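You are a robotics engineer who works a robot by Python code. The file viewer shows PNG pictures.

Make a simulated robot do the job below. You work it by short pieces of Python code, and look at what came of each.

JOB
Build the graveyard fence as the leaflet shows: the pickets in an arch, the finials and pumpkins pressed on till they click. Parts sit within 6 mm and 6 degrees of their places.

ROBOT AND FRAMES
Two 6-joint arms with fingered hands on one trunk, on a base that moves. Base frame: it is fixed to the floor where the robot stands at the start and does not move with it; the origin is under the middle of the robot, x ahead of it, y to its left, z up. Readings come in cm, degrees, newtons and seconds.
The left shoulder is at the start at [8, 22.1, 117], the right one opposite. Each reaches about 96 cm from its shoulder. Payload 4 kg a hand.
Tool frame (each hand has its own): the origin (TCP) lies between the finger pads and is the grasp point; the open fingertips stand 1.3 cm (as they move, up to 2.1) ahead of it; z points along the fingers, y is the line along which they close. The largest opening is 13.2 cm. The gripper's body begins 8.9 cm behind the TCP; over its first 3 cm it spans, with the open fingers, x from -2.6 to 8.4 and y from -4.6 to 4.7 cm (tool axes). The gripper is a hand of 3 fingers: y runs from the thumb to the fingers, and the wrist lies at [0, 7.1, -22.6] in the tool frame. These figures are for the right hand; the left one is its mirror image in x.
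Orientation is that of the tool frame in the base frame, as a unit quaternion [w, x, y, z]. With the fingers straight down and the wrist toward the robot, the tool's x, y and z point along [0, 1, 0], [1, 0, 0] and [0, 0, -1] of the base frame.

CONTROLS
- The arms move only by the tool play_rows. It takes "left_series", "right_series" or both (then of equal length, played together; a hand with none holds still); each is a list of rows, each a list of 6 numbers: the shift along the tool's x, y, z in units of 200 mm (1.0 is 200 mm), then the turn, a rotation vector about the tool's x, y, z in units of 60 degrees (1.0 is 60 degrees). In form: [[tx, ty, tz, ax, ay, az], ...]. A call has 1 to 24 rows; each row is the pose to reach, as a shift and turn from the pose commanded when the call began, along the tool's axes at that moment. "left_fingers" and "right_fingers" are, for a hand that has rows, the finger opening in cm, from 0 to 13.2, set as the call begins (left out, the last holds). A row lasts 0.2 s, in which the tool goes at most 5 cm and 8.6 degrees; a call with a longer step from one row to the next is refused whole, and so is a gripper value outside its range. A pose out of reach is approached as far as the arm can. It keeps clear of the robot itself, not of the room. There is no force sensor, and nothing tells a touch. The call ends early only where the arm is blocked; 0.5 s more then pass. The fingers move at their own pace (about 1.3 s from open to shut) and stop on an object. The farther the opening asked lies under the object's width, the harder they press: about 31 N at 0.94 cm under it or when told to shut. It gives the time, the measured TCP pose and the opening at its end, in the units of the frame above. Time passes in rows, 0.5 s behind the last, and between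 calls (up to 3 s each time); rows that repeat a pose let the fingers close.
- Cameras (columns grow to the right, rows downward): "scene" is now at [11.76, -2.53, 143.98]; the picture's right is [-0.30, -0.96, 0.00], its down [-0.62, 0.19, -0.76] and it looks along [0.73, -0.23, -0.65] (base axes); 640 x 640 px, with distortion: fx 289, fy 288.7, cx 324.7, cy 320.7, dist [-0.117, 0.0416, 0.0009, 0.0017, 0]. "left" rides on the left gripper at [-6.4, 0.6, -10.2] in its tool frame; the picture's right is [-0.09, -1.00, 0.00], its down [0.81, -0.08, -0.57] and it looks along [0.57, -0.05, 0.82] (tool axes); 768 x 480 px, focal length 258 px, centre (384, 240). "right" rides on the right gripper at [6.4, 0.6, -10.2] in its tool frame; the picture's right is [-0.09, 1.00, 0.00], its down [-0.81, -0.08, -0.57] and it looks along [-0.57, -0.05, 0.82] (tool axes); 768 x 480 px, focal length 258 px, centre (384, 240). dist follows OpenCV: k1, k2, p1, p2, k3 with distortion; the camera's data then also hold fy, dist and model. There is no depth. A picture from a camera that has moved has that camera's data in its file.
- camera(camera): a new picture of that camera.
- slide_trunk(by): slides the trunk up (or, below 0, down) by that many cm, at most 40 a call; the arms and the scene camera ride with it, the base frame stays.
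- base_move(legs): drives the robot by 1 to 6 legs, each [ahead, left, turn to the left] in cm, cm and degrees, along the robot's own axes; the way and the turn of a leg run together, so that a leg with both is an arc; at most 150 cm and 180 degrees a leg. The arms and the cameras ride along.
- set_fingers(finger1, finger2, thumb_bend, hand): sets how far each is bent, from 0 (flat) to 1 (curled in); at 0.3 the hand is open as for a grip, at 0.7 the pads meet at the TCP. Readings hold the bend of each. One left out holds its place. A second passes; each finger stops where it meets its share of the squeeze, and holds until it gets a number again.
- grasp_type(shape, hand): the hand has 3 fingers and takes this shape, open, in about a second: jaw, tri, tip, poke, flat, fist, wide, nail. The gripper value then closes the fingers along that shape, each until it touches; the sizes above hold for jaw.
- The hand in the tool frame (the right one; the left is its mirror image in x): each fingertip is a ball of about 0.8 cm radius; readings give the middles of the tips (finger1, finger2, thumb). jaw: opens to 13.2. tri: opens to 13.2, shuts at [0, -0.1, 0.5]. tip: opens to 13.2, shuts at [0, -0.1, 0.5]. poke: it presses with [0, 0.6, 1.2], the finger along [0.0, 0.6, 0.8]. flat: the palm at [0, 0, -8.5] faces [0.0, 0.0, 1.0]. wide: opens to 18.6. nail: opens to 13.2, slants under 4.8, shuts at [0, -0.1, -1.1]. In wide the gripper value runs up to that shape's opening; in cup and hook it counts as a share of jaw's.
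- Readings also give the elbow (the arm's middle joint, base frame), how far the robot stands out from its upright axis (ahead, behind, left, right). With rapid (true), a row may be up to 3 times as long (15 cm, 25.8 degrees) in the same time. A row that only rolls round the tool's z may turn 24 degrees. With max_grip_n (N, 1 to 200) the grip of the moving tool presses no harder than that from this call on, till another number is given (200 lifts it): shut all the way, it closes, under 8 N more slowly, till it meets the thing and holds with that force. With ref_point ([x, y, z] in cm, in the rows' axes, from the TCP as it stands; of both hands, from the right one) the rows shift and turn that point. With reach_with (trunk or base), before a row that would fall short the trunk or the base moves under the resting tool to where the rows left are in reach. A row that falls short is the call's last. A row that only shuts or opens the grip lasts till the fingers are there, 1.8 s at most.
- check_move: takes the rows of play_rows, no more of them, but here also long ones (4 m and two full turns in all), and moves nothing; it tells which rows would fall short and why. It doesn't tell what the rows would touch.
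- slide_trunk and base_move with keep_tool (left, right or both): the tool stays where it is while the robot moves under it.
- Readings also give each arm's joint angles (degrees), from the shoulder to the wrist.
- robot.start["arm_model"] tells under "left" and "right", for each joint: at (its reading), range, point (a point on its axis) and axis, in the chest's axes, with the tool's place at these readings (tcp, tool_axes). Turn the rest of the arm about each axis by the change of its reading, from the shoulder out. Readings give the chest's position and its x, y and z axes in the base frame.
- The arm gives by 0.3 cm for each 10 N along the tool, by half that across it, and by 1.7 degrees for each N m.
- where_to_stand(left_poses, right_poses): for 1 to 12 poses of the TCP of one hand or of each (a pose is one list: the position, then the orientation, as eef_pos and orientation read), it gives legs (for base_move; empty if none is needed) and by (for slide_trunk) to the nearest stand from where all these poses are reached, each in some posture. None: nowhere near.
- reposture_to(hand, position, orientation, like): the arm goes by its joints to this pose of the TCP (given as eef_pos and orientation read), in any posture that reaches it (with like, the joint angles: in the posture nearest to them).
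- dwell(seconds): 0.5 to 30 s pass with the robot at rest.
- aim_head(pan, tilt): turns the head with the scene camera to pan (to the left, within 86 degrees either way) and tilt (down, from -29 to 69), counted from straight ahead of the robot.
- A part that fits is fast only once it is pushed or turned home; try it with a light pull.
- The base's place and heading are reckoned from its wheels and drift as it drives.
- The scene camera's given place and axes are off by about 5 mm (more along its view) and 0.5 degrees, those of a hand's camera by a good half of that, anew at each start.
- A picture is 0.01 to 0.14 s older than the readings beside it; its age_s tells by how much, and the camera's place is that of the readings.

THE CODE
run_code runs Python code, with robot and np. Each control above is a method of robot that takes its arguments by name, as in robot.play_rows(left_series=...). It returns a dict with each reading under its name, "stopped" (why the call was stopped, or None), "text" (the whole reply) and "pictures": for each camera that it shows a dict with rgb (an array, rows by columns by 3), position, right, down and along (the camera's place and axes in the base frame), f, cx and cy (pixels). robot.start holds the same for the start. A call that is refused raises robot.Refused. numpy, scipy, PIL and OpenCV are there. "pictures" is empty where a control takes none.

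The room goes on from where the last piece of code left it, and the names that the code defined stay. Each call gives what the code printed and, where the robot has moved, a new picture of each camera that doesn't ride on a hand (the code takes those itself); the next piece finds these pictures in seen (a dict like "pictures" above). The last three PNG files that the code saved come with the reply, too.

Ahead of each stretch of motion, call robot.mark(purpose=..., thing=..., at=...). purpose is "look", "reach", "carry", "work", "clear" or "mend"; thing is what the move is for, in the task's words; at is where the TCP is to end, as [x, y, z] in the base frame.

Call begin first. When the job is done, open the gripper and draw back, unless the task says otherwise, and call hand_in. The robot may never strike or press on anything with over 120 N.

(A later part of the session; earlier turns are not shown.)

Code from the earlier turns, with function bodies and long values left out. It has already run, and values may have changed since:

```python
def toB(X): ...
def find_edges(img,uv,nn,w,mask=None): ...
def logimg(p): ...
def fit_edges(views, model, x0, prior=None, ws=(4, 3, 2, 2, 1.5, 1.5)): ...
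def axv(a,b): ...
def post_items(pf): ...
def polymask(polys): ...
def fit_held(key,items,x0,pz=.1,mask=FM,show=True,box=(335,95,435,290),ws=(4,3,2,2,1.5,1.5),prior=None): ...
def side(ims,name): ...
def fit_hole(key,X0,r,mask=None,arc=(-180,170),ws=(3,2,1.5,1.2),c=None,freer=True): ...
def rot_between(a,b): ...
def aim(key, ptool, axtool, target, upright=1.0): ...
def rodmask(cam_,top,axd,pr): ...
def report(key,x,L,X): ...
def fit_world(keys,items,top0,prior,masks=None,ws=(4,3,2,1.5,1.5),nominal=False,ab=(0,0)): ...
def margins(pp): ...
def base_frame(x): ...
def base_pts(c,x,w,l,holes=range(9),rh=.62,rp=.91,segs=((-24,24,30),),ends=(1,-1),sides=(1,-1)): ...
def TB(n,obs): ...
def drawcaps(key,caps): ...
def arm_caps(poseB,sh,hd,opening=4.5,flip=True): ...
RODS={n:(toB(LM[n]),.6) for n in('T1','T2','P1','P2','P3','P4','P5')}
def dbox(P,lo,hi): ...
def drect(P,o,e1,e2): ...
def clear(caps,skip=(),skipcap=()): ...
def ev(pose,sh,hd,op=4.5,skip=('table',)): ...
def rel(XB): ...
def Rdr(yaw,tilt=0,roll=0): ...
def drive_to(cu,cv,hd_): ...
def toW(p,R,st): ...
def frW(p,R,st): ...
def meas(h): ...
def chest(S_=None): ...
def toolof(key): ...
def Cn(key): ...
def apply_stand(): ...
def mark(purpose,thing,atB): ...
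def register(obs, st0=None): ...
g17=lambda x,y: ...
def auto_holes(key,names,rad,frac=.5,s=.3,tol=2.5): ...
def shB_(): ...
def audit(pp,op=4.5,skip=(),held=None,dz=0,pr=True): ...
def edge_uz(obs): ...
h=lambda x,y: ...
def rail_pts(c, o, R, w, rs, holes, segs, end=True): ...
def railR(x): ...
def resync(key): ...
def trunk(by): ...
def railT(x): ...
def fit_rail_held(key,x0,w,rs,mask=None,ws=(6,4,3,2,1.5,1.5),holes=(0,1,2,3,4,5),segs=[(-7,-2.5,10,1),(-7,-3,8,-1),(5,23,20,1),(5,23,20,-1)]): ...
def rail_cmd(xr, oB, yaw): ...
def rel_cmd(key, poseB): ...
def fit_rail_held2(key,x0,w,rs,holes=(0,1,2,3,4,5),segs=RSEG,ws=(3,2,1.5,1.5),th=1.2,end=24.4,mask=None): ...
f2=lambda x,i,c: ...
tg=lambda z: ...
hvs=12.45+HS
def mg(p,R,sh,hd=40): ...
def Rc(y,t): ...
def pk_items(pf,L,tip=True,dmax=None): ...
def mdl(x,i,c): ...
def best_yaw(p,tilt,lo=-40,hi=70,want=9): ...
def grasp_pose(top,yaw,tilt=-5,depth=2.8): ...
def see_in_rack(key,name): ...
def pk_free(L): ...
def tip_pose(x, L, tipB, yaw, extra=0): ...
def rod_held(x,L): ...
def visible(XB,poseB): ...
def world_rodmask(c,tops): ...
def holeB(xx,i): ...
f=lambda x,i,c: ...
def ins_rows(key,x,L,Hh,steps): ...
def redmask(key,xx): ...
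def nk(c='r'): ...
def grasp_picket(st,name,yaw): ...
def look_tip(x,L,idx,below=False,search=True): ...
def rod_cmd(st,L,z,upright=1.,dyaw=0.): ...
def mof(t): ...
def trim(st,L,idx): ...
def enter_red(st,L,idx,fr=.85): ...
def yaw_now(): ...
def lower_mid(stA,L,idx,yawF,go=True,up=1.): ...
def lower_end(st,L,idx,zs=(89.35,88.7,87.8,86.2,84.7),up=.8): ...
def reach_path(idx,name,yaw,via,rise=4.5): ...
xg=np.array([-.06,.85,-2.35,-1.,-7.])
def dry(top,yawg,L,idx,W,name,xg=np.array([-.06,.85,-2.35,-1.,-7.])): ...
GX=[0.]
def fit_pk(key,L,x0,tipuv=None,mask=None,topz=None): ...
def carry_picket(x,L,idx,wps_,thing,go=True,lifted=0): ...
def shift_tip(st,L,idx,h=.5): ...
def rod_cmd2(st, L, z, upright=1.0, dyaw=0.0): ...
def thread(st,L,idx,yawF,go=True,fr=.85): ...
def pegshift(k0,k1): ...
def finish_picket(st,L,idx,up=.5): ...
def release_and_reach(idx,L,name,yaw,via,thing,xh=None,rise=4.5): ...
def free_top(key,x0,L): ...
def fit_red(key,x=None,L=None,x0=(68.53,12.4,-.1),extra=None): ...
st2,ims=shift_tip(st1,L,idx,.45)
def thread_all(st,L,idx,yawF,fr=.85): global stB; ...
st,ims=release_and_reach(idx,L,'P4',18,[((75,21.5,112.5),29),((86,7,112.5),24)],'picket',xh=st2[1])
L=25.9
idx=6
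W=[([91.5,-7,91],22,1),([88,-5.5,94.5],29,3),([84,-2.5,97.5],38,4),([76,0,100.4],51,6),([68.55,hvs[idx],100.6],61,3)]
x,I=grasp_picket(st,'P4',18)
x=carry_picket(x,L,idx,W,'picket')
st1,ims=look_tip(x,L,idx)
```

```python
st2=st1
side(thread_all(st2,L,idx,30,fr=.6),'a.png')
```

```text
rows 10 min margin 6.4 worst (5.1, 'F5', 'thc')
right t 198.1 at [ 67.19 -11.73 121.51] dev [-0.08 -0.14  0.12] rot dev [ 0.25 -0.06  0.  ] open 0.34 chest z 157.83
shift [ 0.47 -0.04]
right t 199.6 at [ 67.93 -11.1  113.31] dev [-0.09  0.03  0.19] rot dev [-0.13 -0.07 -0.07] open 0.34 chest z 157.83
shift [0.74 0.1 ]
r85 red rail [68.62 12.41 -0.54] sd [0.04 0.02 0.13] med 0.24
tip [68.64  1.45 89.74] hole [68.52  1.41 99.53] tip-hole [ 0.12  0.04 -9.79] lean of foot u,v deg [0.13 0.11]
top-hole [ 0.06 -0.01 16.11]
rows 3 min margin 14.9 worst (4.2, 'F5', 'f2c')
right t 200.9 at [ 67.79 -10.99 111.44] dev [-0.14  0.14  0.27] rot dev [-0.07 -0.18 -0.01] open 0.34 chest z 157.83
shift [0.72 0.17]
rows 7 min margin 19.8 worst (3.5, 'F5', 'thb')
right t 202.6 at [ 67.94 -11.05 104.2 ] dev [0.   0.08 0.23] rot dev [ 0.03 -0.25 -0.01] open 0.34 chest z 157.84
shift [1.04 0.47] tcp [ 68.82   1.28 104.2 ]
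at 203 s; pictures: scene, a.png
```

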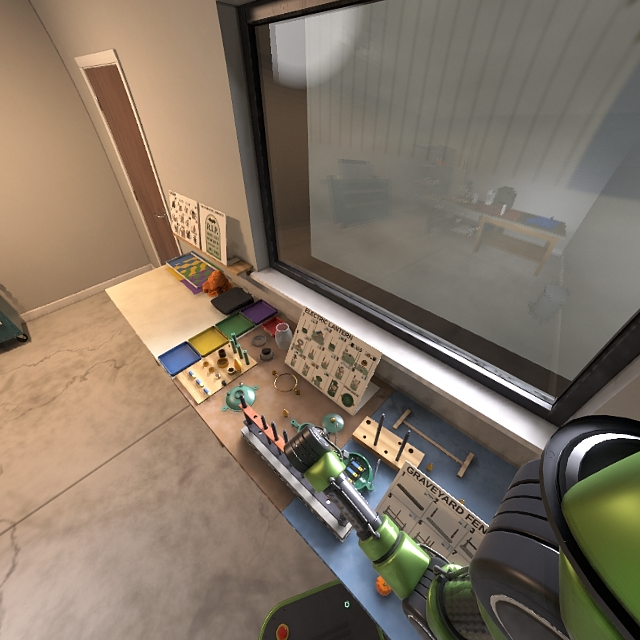

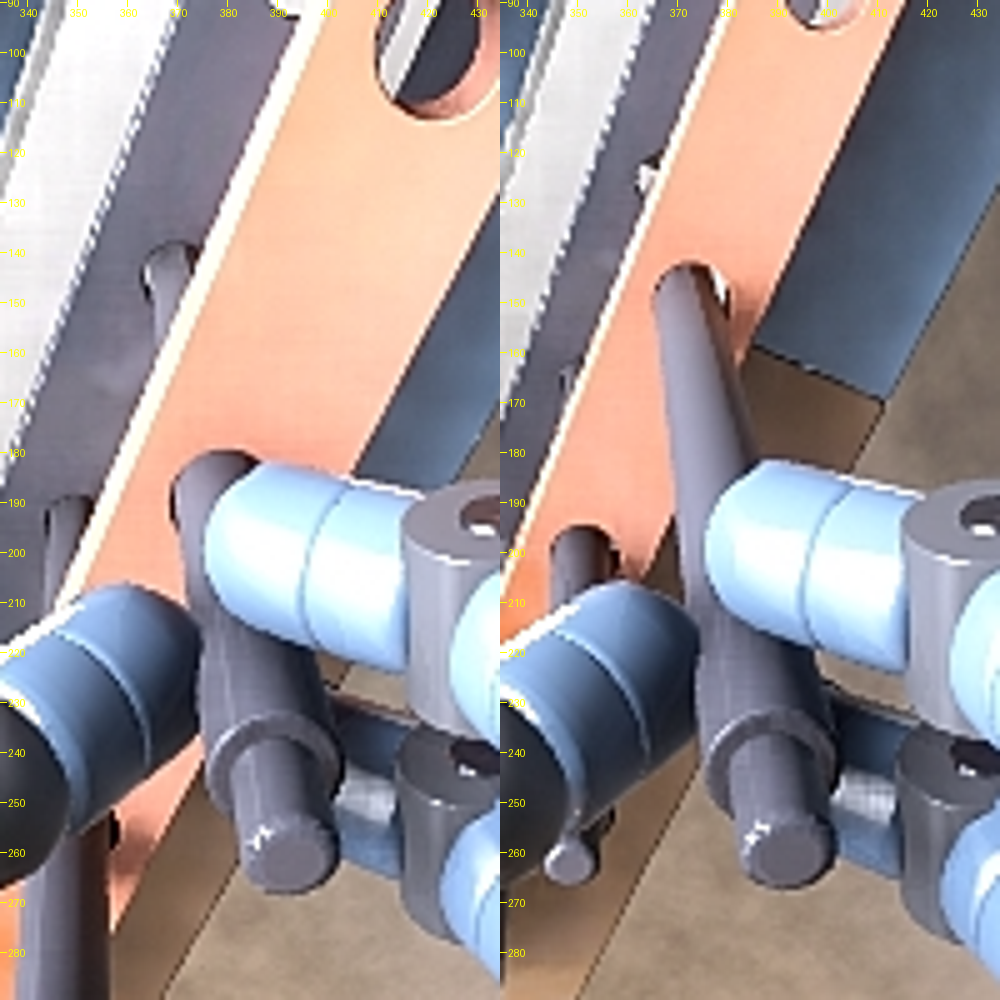

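```python
print(ev(grasp_pose(RODS['P3'][0],22,-5.7),*shB_(),2.2,('P3',)))
st,ims=release_and_reach(idx,L,'P3',22,[((75,0.6,111),29),((86,-1.5,110.5),26)],'picket',xh=st2[1]); side(ims,'a.png')
L=23.4; idx=1
W=[([93,4,90],24,0),([88,11.5,94],28,0),([83,18,98],31,0),([76,25.5,100.6],34,0),([68.55,hvs[idx],100.6],34,0)]
dry(st[1][:3],22,L,idx,W,'P3')
```

```text
(16.9, (5.6, 'P5', 'f1b'))
rows 9 min margin 14.1 worst (3.6, 'F5', 'thb')
right t 203.6 at [ 67.91 -10.98 104.15] dev [-0.02  0.15  0.18] rot dev [-0.07 -0.18 -0.01] open 3.11 chest z 157.82
['r88'] top [ 68.23   1.52 106.68] lean u,v [-0.23 -0.12] sd [0.04 0.05 0.07 0.3  0.35] med 0.11
rows 6 min margin 14.1 worst (3.7, 'P3', 'thc')
right t 206.8 at [ 94.05 -19.79 109.  ] dev [-0.01 -0.05  0.14] rot dev [ 0.03  0.13 -0.2 ] open 3.1 chest z 157.9
['r89'] top [ 95.43  -2.5  104.07] lean u,v [-0.39  0.24] sd [0.02 0.03 0.05 0.08 0.1 ] med 0.12
0 [ 95.79  -2.46 105.66] m 16 D 51.2 [  13.  102.  -14.  -77. -156.] [(4.9, 'lantern', 'rod2'), (6.5, 'P5', 'f1c')]
1 [ 95.79  -2.46 107.44] m 15 D 50.2 [  13.  104.  -14.  -80. -157.] [(5.2, 'lantern', 'rod2'), (7.0, 'P5', 'f1c')]
2 [ 95.25  -0.73 109.25] m 15 D 50.2 [  11.  104.  -15.  -84. -157.] [(5.6, 'lantern', 'rod2'), (9.3, 'P5', 'f1c')]
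3 [ 94.     2.99 110.5 ] m 18 D 51.7 [   7.  101.  -17.  -86. -154.] [(5.6, 'lantern', 'rod2'), (9.9, 'lanL', 'rod')]
4 [ 92.67   5.88 111.86] m 19 D 52.6 [   4.   99.  -18.  -88. -153.] [(6.2, 'lantern', 'rod2'), (8.2, 'lanL', 'rod')]
5 [ 90.93   8.47 113.22] m 21 D 53.1 [   0.   97.  -19.  -89. -151.] [(6.9, 'lanL', 'rod'), (7.3, 'lantern', 'rod2')]
6 [ 89.03  10.99 114.59] m 22 D 53.7 [  -3.   96.  -19.  -91. -150.] [(6.6, 'lanL', 'rod'), (9.2, 'lantern', 'rod2')]
7 [ 87.24  13.47 116.09] m 23 D 54.5 [  -6.   94.  -20.  -92. -149.] [(7.5, 'lanL', 'rod2'), (11.6, 'lantern', 'rod2')]
8 [ 85.41  15.88 117.69] m 21 D 55.3 [  -9.   92.  -21.  -94. -148.] [(9.2, 'lanL', 'rod2'), (14.2, 'lantern', 'rod2')]
9 [ 83.46  18.28 119.01] m 20 D 56.4 [ -11.   89.  -22.  -95. -147.] [(11.4, 'lanL', 'rod2'), (12.4, 'rail2', 'rod2')]
10 [ 81.38  20.83 120.14] m 20 D 57.9 [ -14.   85.  -23.  -95. -145.] [(10.3, 'rail2', 'rod2'), (11.4, 'F2', 'rod2')]
11 [ 79.16  23.37 121.11] m 20 D 59.4 [ -17.   81.  -23.  -95. -143.] [(8.2, 'rail2', 'rod2'), (8.9, 'F2', 'rod2')]
12 [ 76.74  25.56 121.56] m 21 D 60.9 [ -20.   77.  -24.  -94. -141.] [(5.9, 'rail2', 'rod2'), (6.7, 'F2', 'rod2')]
13 [ 73.97  27.26 121.57] m 22 D 62.1 [ -23.   73.  -25.  -93. -138.] [(3.3, 'rail2', 'rod2'), (4.9, 'F2', 'rod2')]
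14 [ 70.78  28.62 121.57] m 22 D 63.1 [ -26.   70.  -26.  -93. -135.] [(1.1, 'rail2', 'rod2'), (4.0, 'F2', 'rod2')]
15 [ 69.08  29.16 121.57] m 22 D 63.6 [ -27.   68.  -27.  -93. -134.] [(1.0, 'rail2', 'rod2'), (4.3, 'F2', 'rod2')]
rows 16 min margin 15.2 worst (1.0, 'rail2', 'rod2')
at 207 s; pictures: scene, a.png
```

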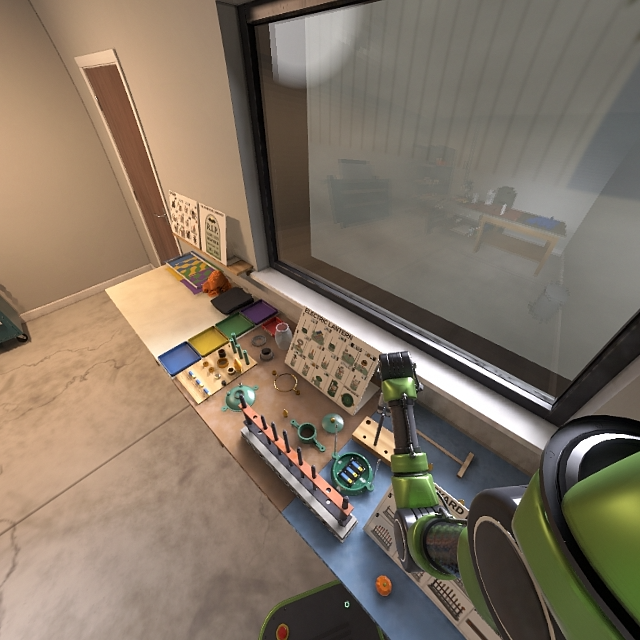

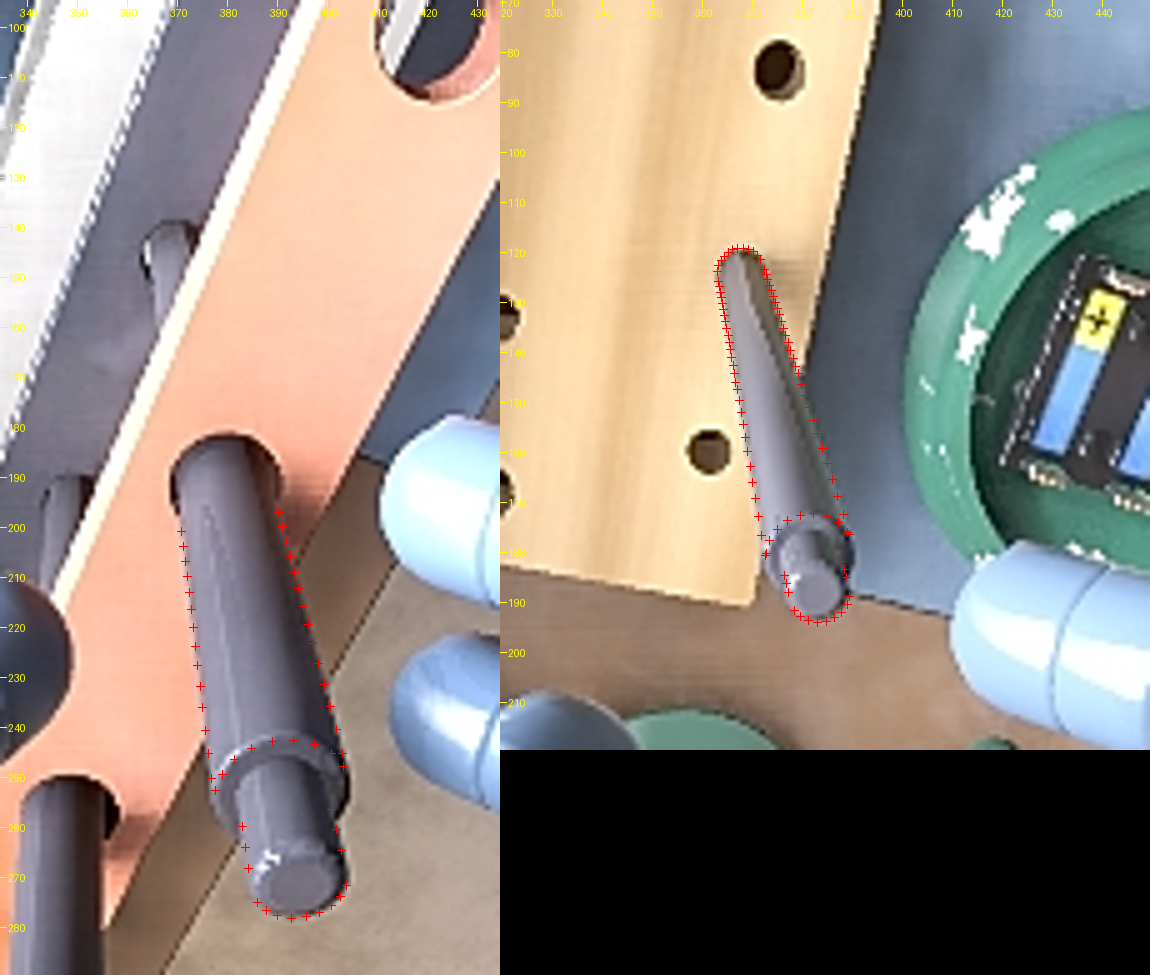

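```python
for i_ in (1,7):
    for y in (0,10,20,30,40):
        P=tip_pose(xg,23.4,[68.53,hvs[i_],80.65],y); print(i_,y,ev(P,*shB_(),3.0,('rail2',)),ev(P,*shB_(),.3,()))
GX[0]=-.2
x,I=grasp_picket(st,'P3',22); side([I],'a.png')
```

```text
1 0 (-3.5, (3.1, 'F2', 'f1c')) (-3.5, (0.7, 'rail2', 'thc'))
1 10 (-0.6, (2.7, 'F2', 'f1c')) (-0.6, (0.7, 'rail2', 'thc'))
1 20 (2.2, (2.3, 'F2', 'f1a')) (2.2, (0.7, 'rail2', 'thc'))
1 30 (4.8, (1.7, 'F2', 'f1a')) (4.8, (0.7, 'rail2', 'thc'))
1 40 (7.2, (1.1, 'F2', 'f1a')) (7.2, (0.7, 'rail2', 'thc'))
7 0 (15.1, (3.3, 'F6', 'f2c')) (15.1, (0.7, 'rail2', 'thc'))
7 10 (20.6, (3.0, 'postR', 'f1c')) (20.6, (0.7, 'rail2', 'thc'))
7 20 (25.9, (2.6, 'postR', 'f1b')) (25.9, (0.7, 'rail2', 'thc'))
7 30 (30.4, (2.0, 'postR', 'f1a')) (30.4, (0.7, 'rail2', 'thc'))
7 40 (29.7, (1.4, 'postR', 'f1a')) (29.7, (0.7, 'rail2', 'thc'))
right t 208.0 at [ 93.72 -19.56 101.63] dev [-0.04 -0.    0.06] rot dev [ 0.1  -0.   -0.21] open 2.14 chest z 157.9
right t 209.5 at [ 93.72 -19.57 101.64] dev [-0.04 -0.01  0.07] rot dev [ 0.1  -0.   -0.21] open 0.2 chest z 157.9
[[1.21, 1.0, 0.59], [-1.28, 0.74, 0.42], [0.0, -0.96, 0.4]] [0.69, 0.71, 0.69]
r90 top in tool [-0.25  0.65 -2.34] tilt x,y [ 0.89 -6.15] sd [0.06 0.01 0.06 0.15 0.06] med 0.12
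at 209 s; pictures: scene, a.png
```

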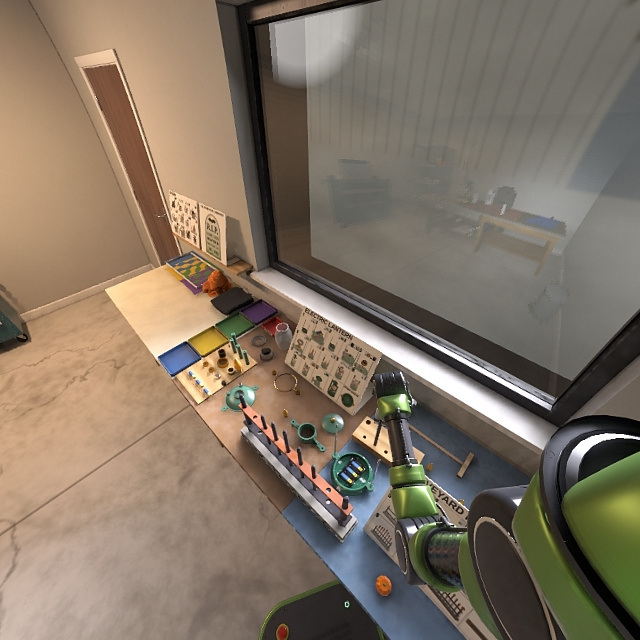

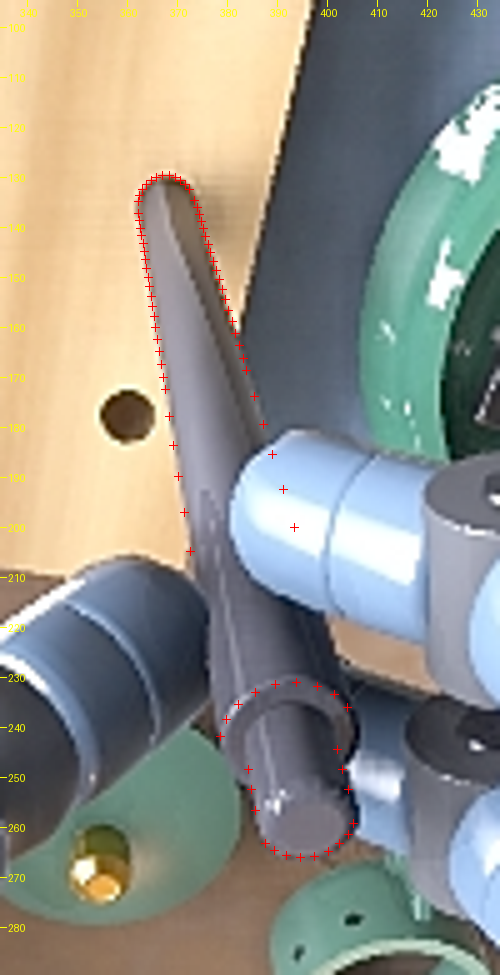

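```python
W[-1]=([68.55,hvs[idx],100.6],32,0); W[-2]=([76,25.5,100.6],32,0)
x=carry_picket(x,L,idx,W,'picket')
st1,ims=look_tip(x,L,idx); side(ims,'a.png')
```

```text
rows 16 min margin 15.2 worst (1.0, 'rail2', 'rod2')
right t 214.2 at [ 73.19  16.17 121.63] dev [0.11 0.03 0.03] rot dev [ 0.   -0.12 -0.41] open 0.2 chest z 157.9
[[1.29, 0.95, 0.5], [-1.16, 0.64, 0.38], [0.0, -0.96, 0.4]]
r91 red rail [68.41 12.49 -0.15] sd [0.04 0.05 0.15] med 0.30
r91 top in tool [-0.18  0.71 -2.4 ] tilt x,y [-0.3  -6.53] sd [0.07 0.02 0.1  0.17 0.06] med 0.11
tip [ 68.68  29.3  100.72] hole [68.46 28.99 99.53] tip-hole [0.22 0.31 1.19] lean of foot u,v deg [0.26 0.51]
at 214 s; pictures: scene, a.png
```

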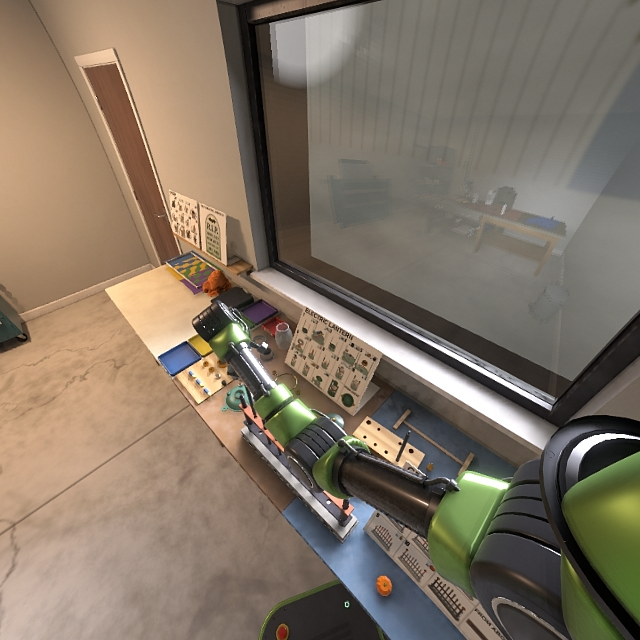

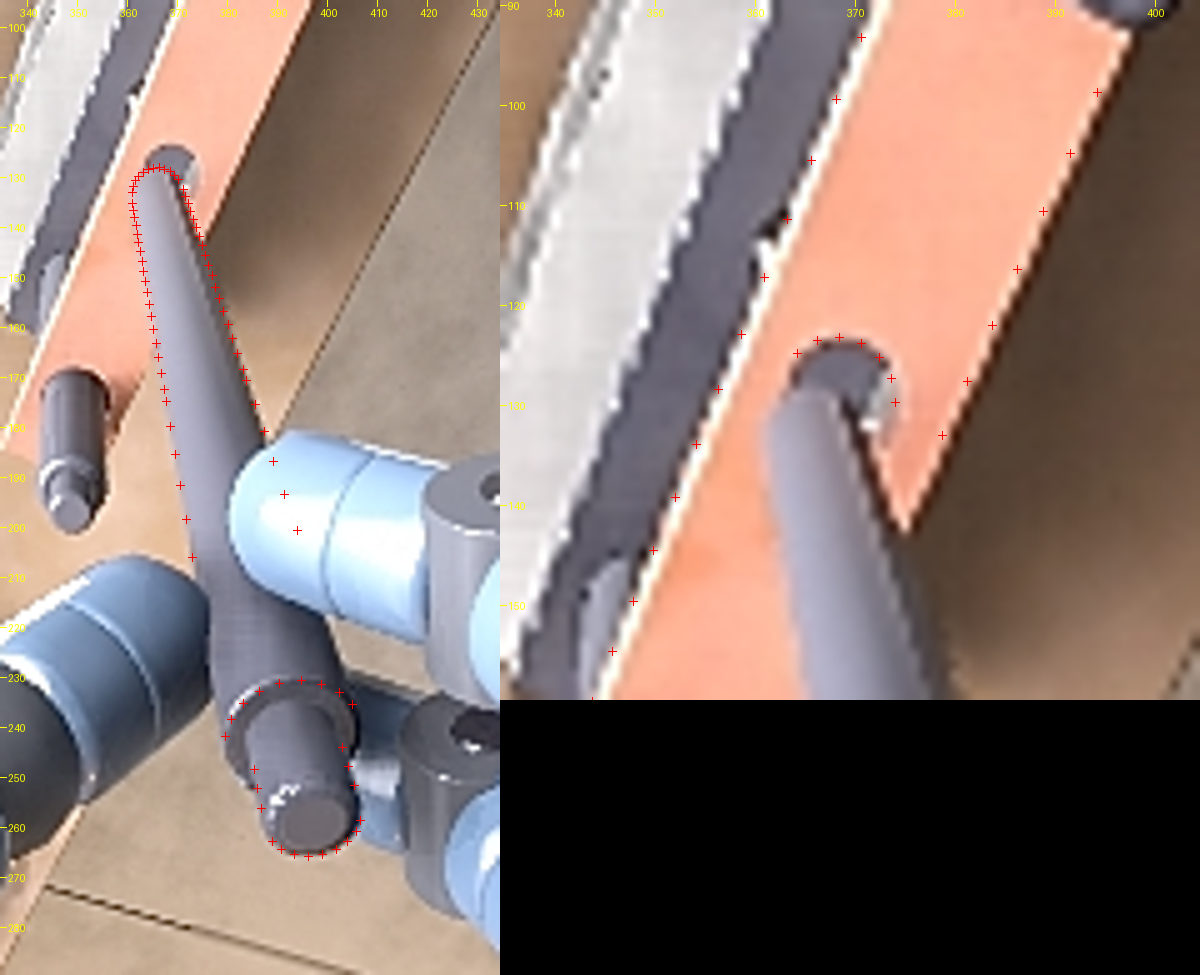

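```python
def tiperr(st,L):
    pa,Ra=toolof(st[0]); x=st[1]; return toB(pa+Ra@(x[:3]+axv(*x[3:])*L))-st[2]
st2,ims=shift_tip(st1,L,idx,.45); side(ims,'a.png')
if np.hypot(*tiperr(st2,L)[:2])<.28: side(thread_all(st2,L,idx,30),'b.png')
```

```text
margin 21.6
right t 214.9 at [ 72.91  15.96 121.13] dev [0.1  0.09 0.27] rot dev [ 0.   -0.12 -0.41] open 0.2 chest z 157.9
r92 red rail [68.39 12.4  -0.23] sd [0.04 0.5  0.15] med 0.26
r92 top in tool [-0.21  0.7  -2.38] tilt x,y [ 0.28 -6.61] sd [0.06 0.02 0.07 0.13 0.07] med 0.12
tip [68.58 28.61 99.95] hole [68.46 28.9  99.53] tip-hole [ 0.12 -0.29  0.42] lean of foot u,v deg [0.74 0.09]
at 215 s; pictures: scene, a.png
```

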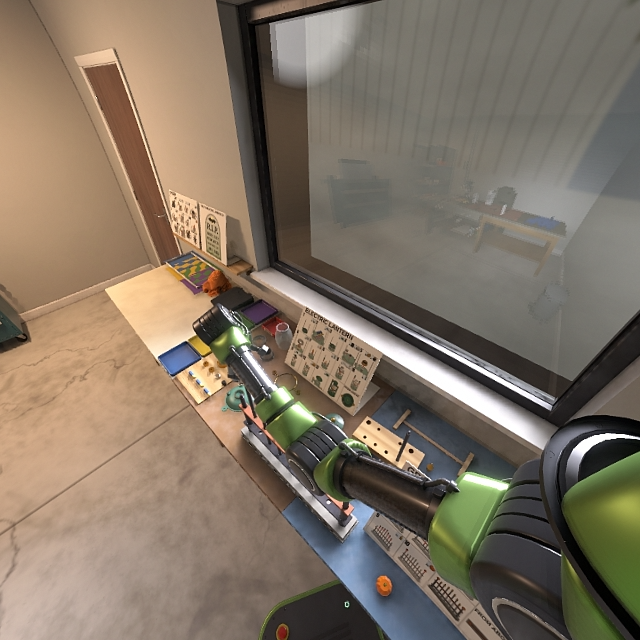

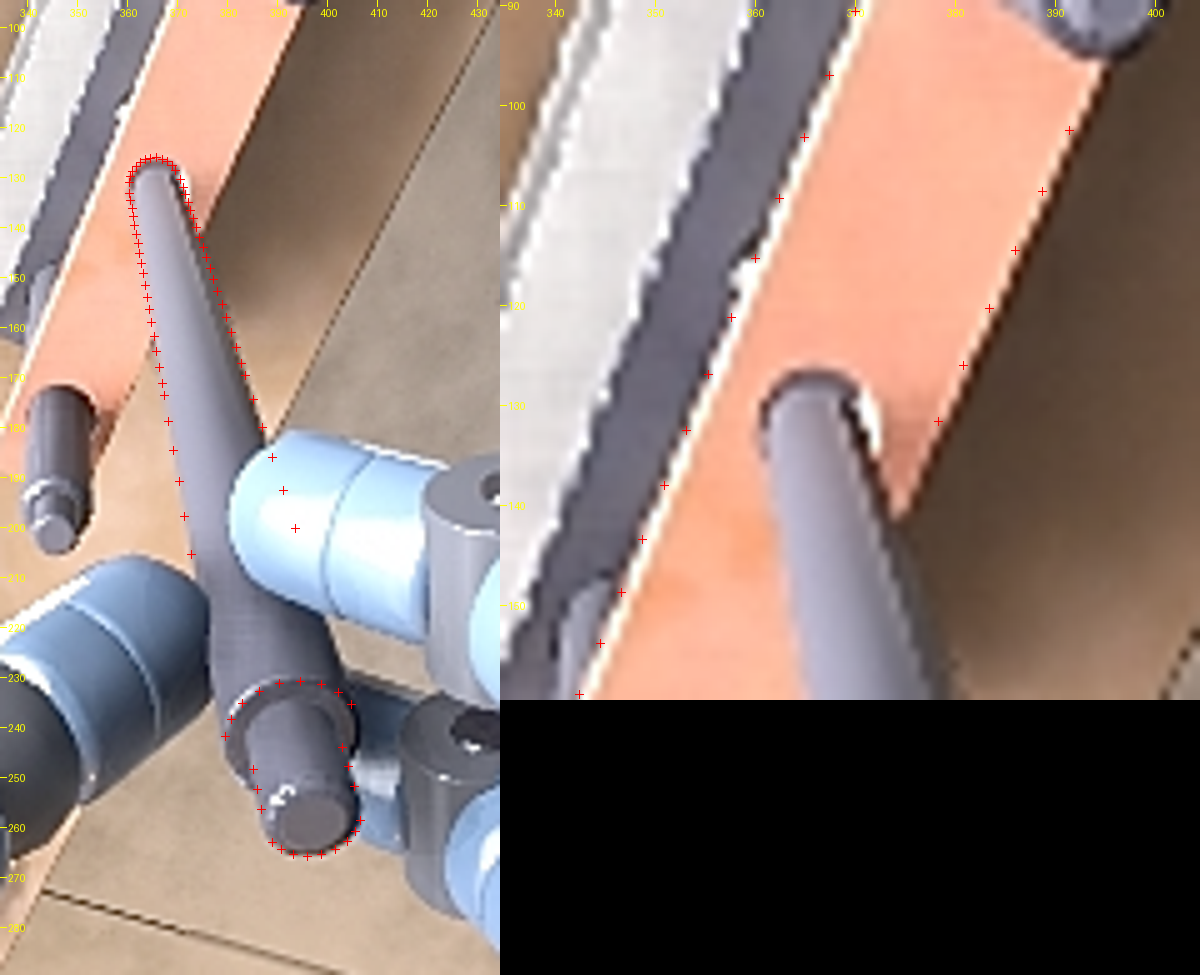

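```python
st2=(st2[0],st1[1],st2[2]); e=tiperr(st2,L); print(e)
st2=(st2[0],st1[1],st2[2]+[0,e[1]*.8,0])
side(thread_all(st2,L,idx,30),'b.png')
```

```text
[-0.02 -0.13  0.44]
rows 10 min margin 21.9 worst (4.0, 'F2', 'f1c')
right t 216.2 at [ 72.96  15.97 119.06] dev [0.11 0.05 0.24] rot dev [ 0.05 -0.16 -0.35] open 0.2 chest z 157.9
shift [0.47 0.1 ]
right t 217.8 at [ 73.    16.03 110.75] dev [ 0.01 -0.02  0.21] rot dev [-0.09  0.12 -0.28] open 0.2 chest z 157.9
shift [0.53 0.19]
r94 red rail [68.55 12.4  -0.07] sd [0.03 0.5  0.12] med 0.06
tip [68.44 28.68 89.72] hole [68.57 28.9  99.53] tip-hole [-0.13 -0.22 -9.81] lean of foot u,v deg [-0.3  -0.22]
top-hole [-0.01 -0.13 13.59]
rows 3 min margin 22.7 worst (3.0, 'F2', 'f1c')
right t 219.0 at [ 73.07  16.23 108.76] dev [-0.    0.03  0.14] rot dev [ 0.1  -0.01 -0.31] open 0.2 chest z 157.9
shift [ 0.33 -0.2 ]
rows 7 min margin 7.1 worst (1.5, 'F2', 'f1a')
right t 221.1 at [ 73.17  16.33 101.69] dev [0.1  0.13 0.27] rot dev [ 0.19 -0.08 -0.32] open 0.21 chest z 157.94
shift [1.17 0.54] tcp [ 69.08  29.15 101.69]
at 221 s; pictures: scene, b.png
```

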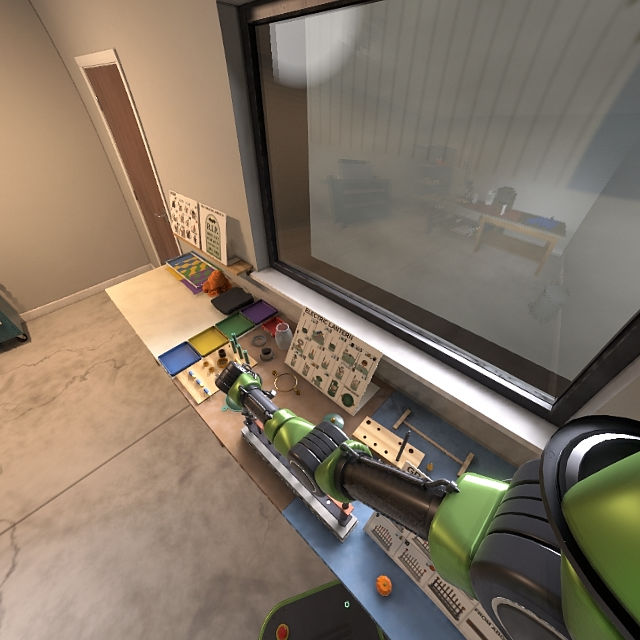

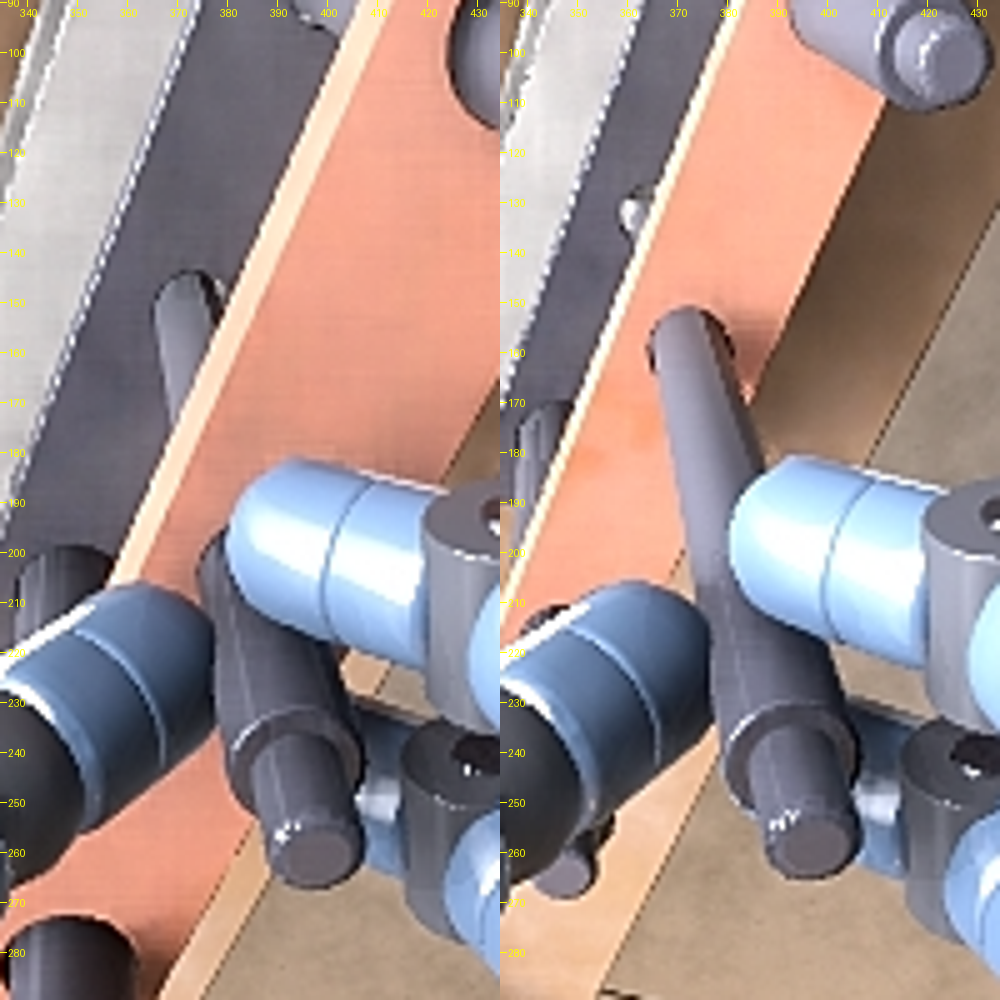

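```python
print(ev(grasp_pose(RODS['P5'][0],12,-5.7),*shB_(),2.2,('P5',)))
st,ims=release_and_reach(idx,L,'P5',12,[((75,26.5,111),28),((86,8,111),22)],'picket',xh=st2[1],rise=6); side(ims,'a.png')
L=23.4; idx=7
W=[([91.5,-9.5,91],17,1),([88,-6,94.5],25,3),([83.5,-3.5,97.5],35,4),([76,-3.5,100.4],46,6),([68.55,hvs[idx],100.6],54,3)]
dry(st[1][:3],12,L,idx,W,'P5')
```

```text
(17.2, (5.0, 'leaf', 'f1a'))
rows 15 min margin 12.6 worst (1.7, 'F2', 'f1b')
right t 222.3 at [ 73.15  16.39 101.42] dev [0.07 0.19 0.  ] rot dev [ 0.1  -0.01 -0.31] open 3.13 chest z 157.88
['r97'] top [ 68.44  28.91 103.95] lean u,v [-0.02 -0.05] sd [0.04 0.05 0.09 0.26 0.28] med 0.11
rows 12 min margin 14.2 worst (3.7, 'P5', 'thc')
right t 226.6 at [ 92.92 -28.91 109.07] dev [ 0.04 -0.06  0.12] rot dev [-0.01 -0.15  0.21] open 3.12 chest z 157.92
['r98'] top [ 95.98 -11.74 104.15] lean u,v [-0.13  0.15] sd [0.02 0.03 0.05 0.08 0.11] med 0.16
0 [ 96.33 -11.77 105.74] m 16 D 46.8 [  23.  111.  -14.  -79. -156.] [(5.5, 'lantern', 'rod2'), (6.2, 'leaf', 'f1b')]
1 [ 96.33 -11.77 107.43] m 15 D 45.8 [  23.  113.  -14.  -82. -157.] [(5.9, 'lantern', 'rod2'), (6.8, 'leaf', 'f1b')]
2 [ 94.93 -11.16 109.79] m 14 D 43.8 [  21.  117.  -14.  -86. -158.] [(5.9, 'lantern', 'rod2'), (7.3, 'leaf', 'f1b')]
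3 [ 92.05  -9.75 111.71] m 15 D 41.8 [  16.  121.  -16.  -90. -157.] [(6.0, 'lantern', 'rod2'), (7.2, 'leaf', 'rod')]
4 [ 89.89  -8.15 113.59] m 14 D 40.1 [  12.  125.  -17.  -93. -158.] [(6.1, 'lanR', 'rod'), (7.6, 'lantern', 'rod2')]
5 [ 87.72  -6.43 115.35] m 13 D 38.8 [   7.  127.  -17.  -95. -159.] [(5.2, 'lanR', 'rod'), (9.1, 'leaf', 'rod')]
6 [ 85.24  -4.89 117.07] m 12 D 37.4 [   3.  130.  -17.  -97. -160.] [(5.2, 'lanR', 'rod2'), (9.5, 'lanL', 'rod2')]
7 [ 82.58  -4.11 118.58] m 10 D 35.7 [  -1.  133.  -17.  -99. -162.] [(5.6, 'lanR', 'rod2'), (8.2, 'lanL', 'rod2')]
8 [ 79.64  -4.31 119.99] m 9 D 33.3 [  -6.  137.  -17. -102. -163.] [(6.2, 'lanR', 'rod2'), (8.5, 'lanL', 'rod2')]
9 [ 76.46  -4.65 121.08] m 6 D 31.0 [ -11.  141.  -18. -103. -163.] [(7.0, 'rail2', 'rod2'), (7.7, 'lanR', 'rod2')]
10 [ 73.27  -4.79 121.42] m 4 D 29.9 [ -16.  143.  -19. -105. -163.] [(3.8, 'rail2', 'rod2'), (6.4, 'F6', 'rod2')]
11 [ 70.    -4.67 121.55] m 3 D 29.5 [ -22.  144.  -20. -107. -162.] [(1.1, 'rail2', 'rod2'), (4.6, 'F6', 'rod2')]
12 [ 68.33  -4.56 121.57] m 3 D 29.6 [ -25.  144.  -20. -108. -161.] [(1.0, 'rail2', 'rod2'), (4.3, 'F6', 'rod2')]
rows 13 min margin 3.0 worst (1.0, 'rail2', 'rod2')
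at 227 s; pictures: scene, a.png
```

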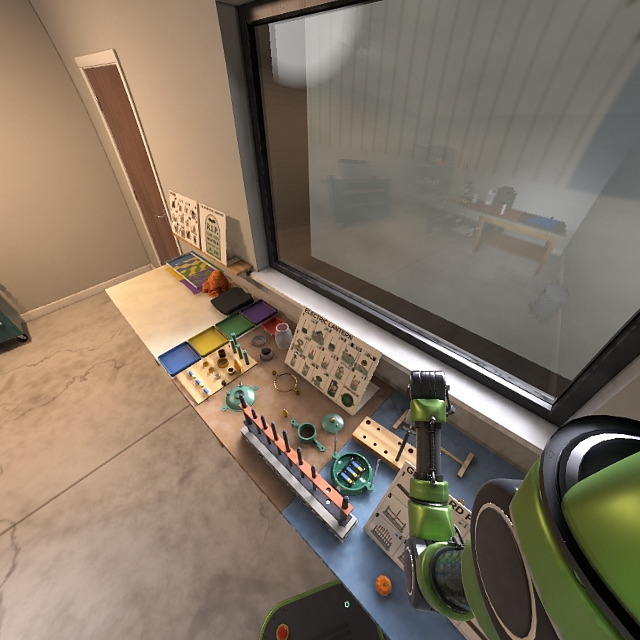

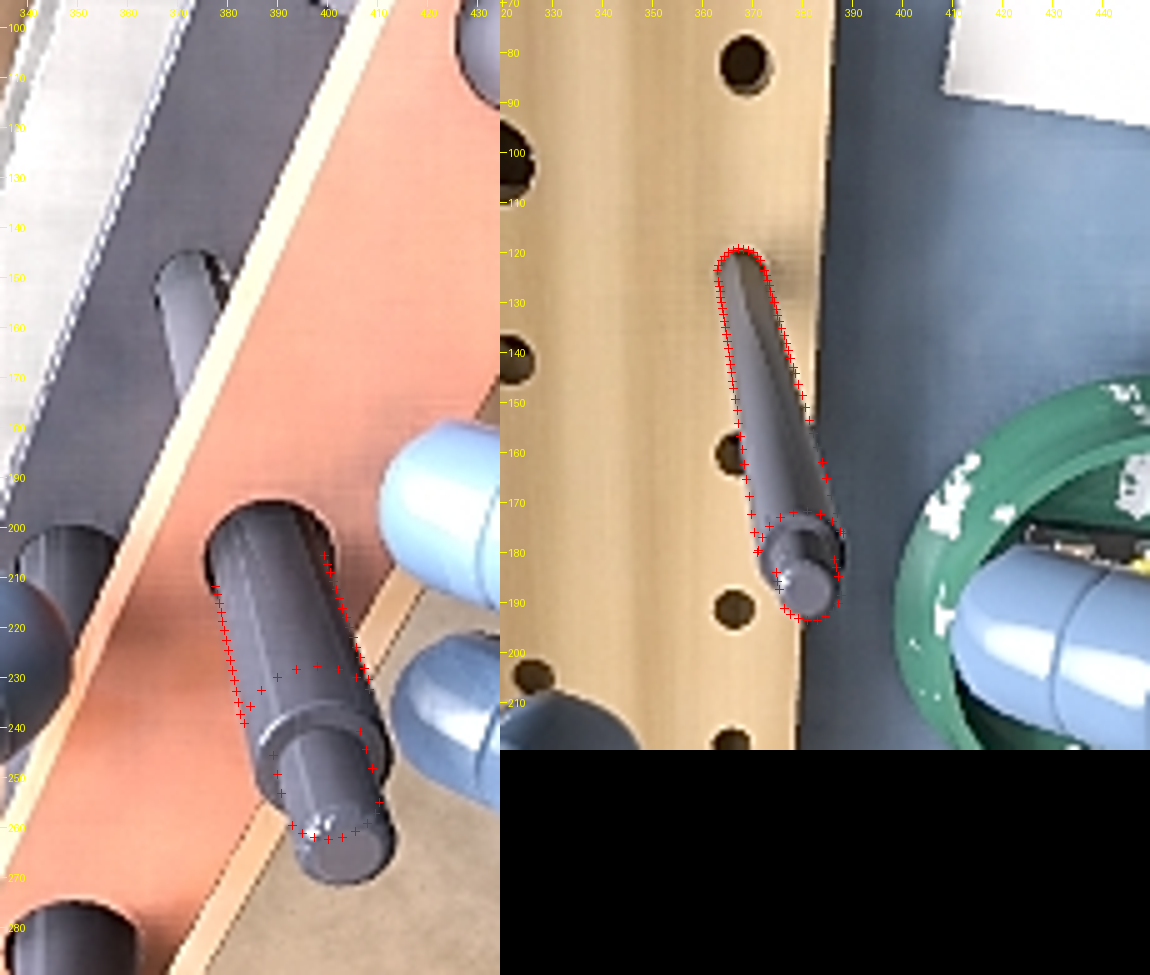

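```python
x,I=grasp_picket(st,'P5',12); side([I],'a.png')
```

```text
right t 227.7 at [ 92.69 -28.78 101.71] dev [-0.05 -0.07 -0.06] rot dev [-0.06  0.07 -0.15] open 2.29 chest z 157.92
right t 229.4 at [ 92.69 -28.78 101.74] dev [-0.05 -0.07 -0.03] rot dev [ 0.02 -0.01 -0.15] open 0.16 chest z 157.91
[[1.25, 0.77, 0.48], [-1.17, 0.87, 0.56], [-0.02, -1.01, 0.38]] [0.7, 0.7, 0.69]
r99 top in tool [-0.25  0.52 -2.33] tilt x,y [ 0.91 -5.89] sd [0.05 0.01 0.06 0.14 0.06] med 0.12
at 229 s; pictures: scene, a.png
```

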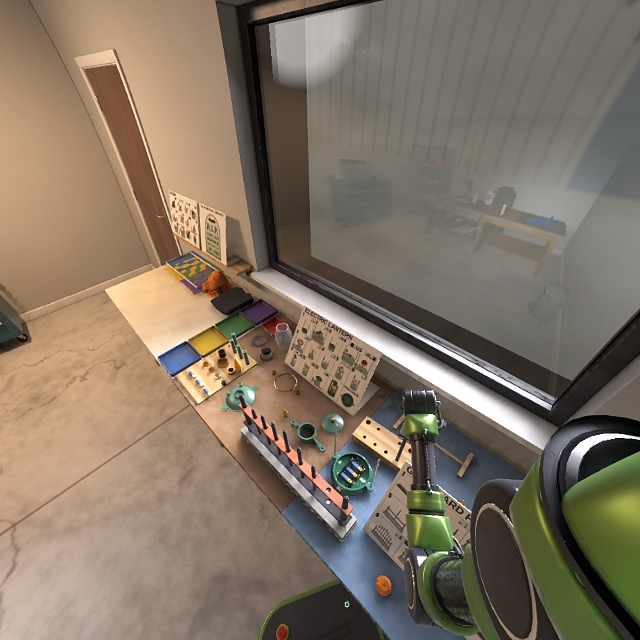

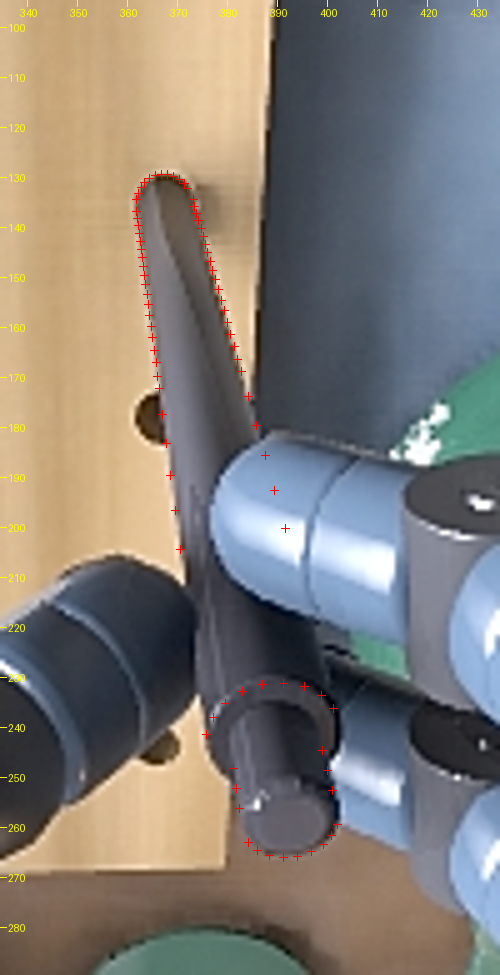

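```python
W[-1]=([68.55,hvs[idx],100.6],54,2)
x=carry_picket(x,L,idx,W,'picket')
st1,ims=look_tip(x,L,idx); side(ims,'a.png')
```

```text
rows 12 min margin 2.2 worst (1.0, 'rail2', 'rod2')
right t 232.8 at [ 66.51 -16.7  121.59] dev [-0.06  0.04 -0.04] rot dev [ 0.14 -0.07 -0.05] open 0.19 chest z 157.91
[[1.2, 0.69, 0.47], [-1.17, 0.87, 0.56], [-0.03, -0.93, 0.23]]
r100 red rail [68.47 12.34 -0.2 ] sd [0.02 0.05 0.07] med 0.10
r100 top in tool [-0.21  0.75 -2.36] tilt x,y [-0.28 -8.06] sd [0.05 0.01 0.06 0.13 0.07] med 0.17
tip [ 68.85  -3.47 100.73] hole [68.42 -4.16 99.53] tip-hole [0.43 0.69 1.2 ] lean of foot u,v deg [2.33 3.46]
at 233 s; pictures: scene, a.png
```

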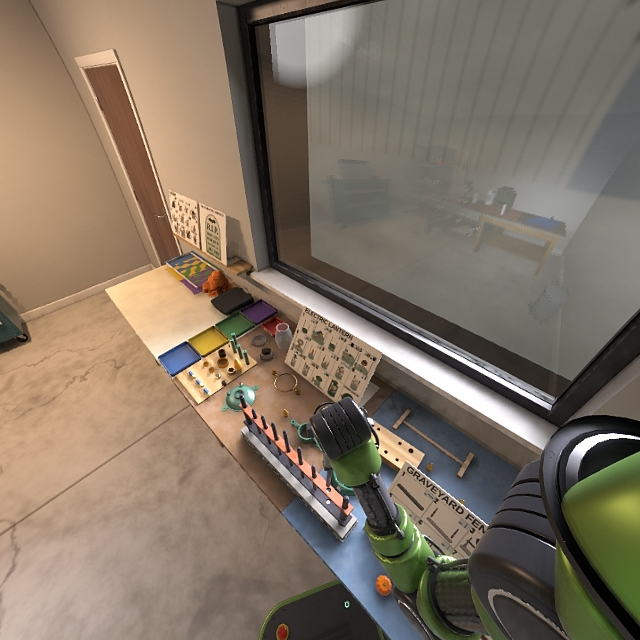

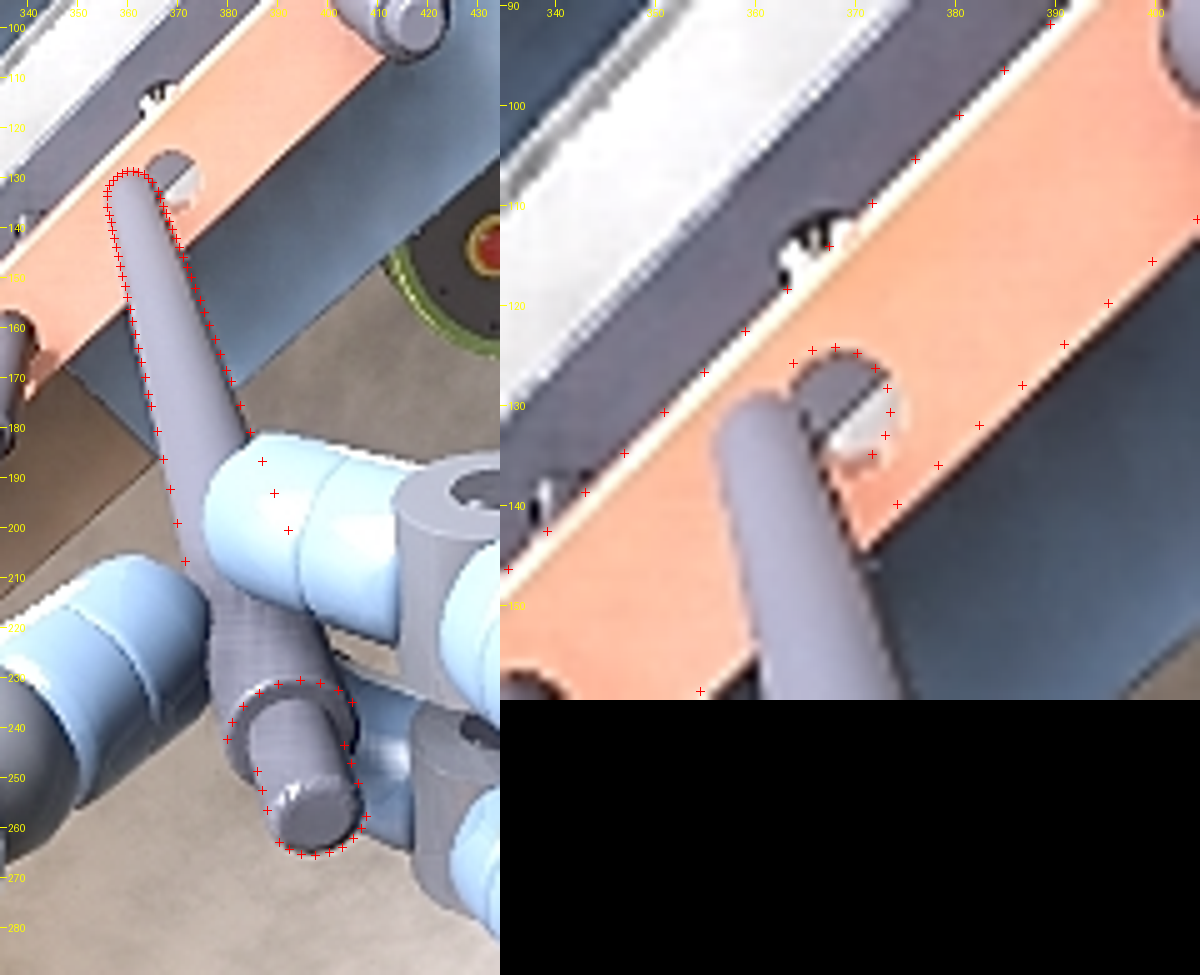

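```python
print([round(mof(rod_cmd(st1,L,100,u_)),1) for u_ in(0,.25,.5)])
st1=(st1[0],st1[1],st1[2]+[-.07,0,0])
st2,ims=shift_tip(st1,L,idx,.45); side(ims,'a.png')
```

```text
[np.float64(1.8), np.float64(2.8), np.float64(3.9)]
margin 1.8
right t 233.6 at [ 65.9 -17.2 121. ] dev [-0.05  0.13  0.12] rot dev [ 0.07  0.08 -0.21] open 0.19 chest z 157.91
r101 red rail [68.62 12.4  -0.26] sd [0.02 0.5  0.07] med 0.09
r101 top in tool [-0.2   0.77 -2.37] tilt x,y [-0.35 -8.23] sd [0.05 0.01 0.06 0.14 0.07] med 0.17
tip [ 68.46  -4.03 100.07] hole [68.55 -4.1  99.53] tip-hole [-0.09  0.07  0.54] lean of foot u,v deg [2.29 3.73]
at 234 s; pictures: scene, a.png
```

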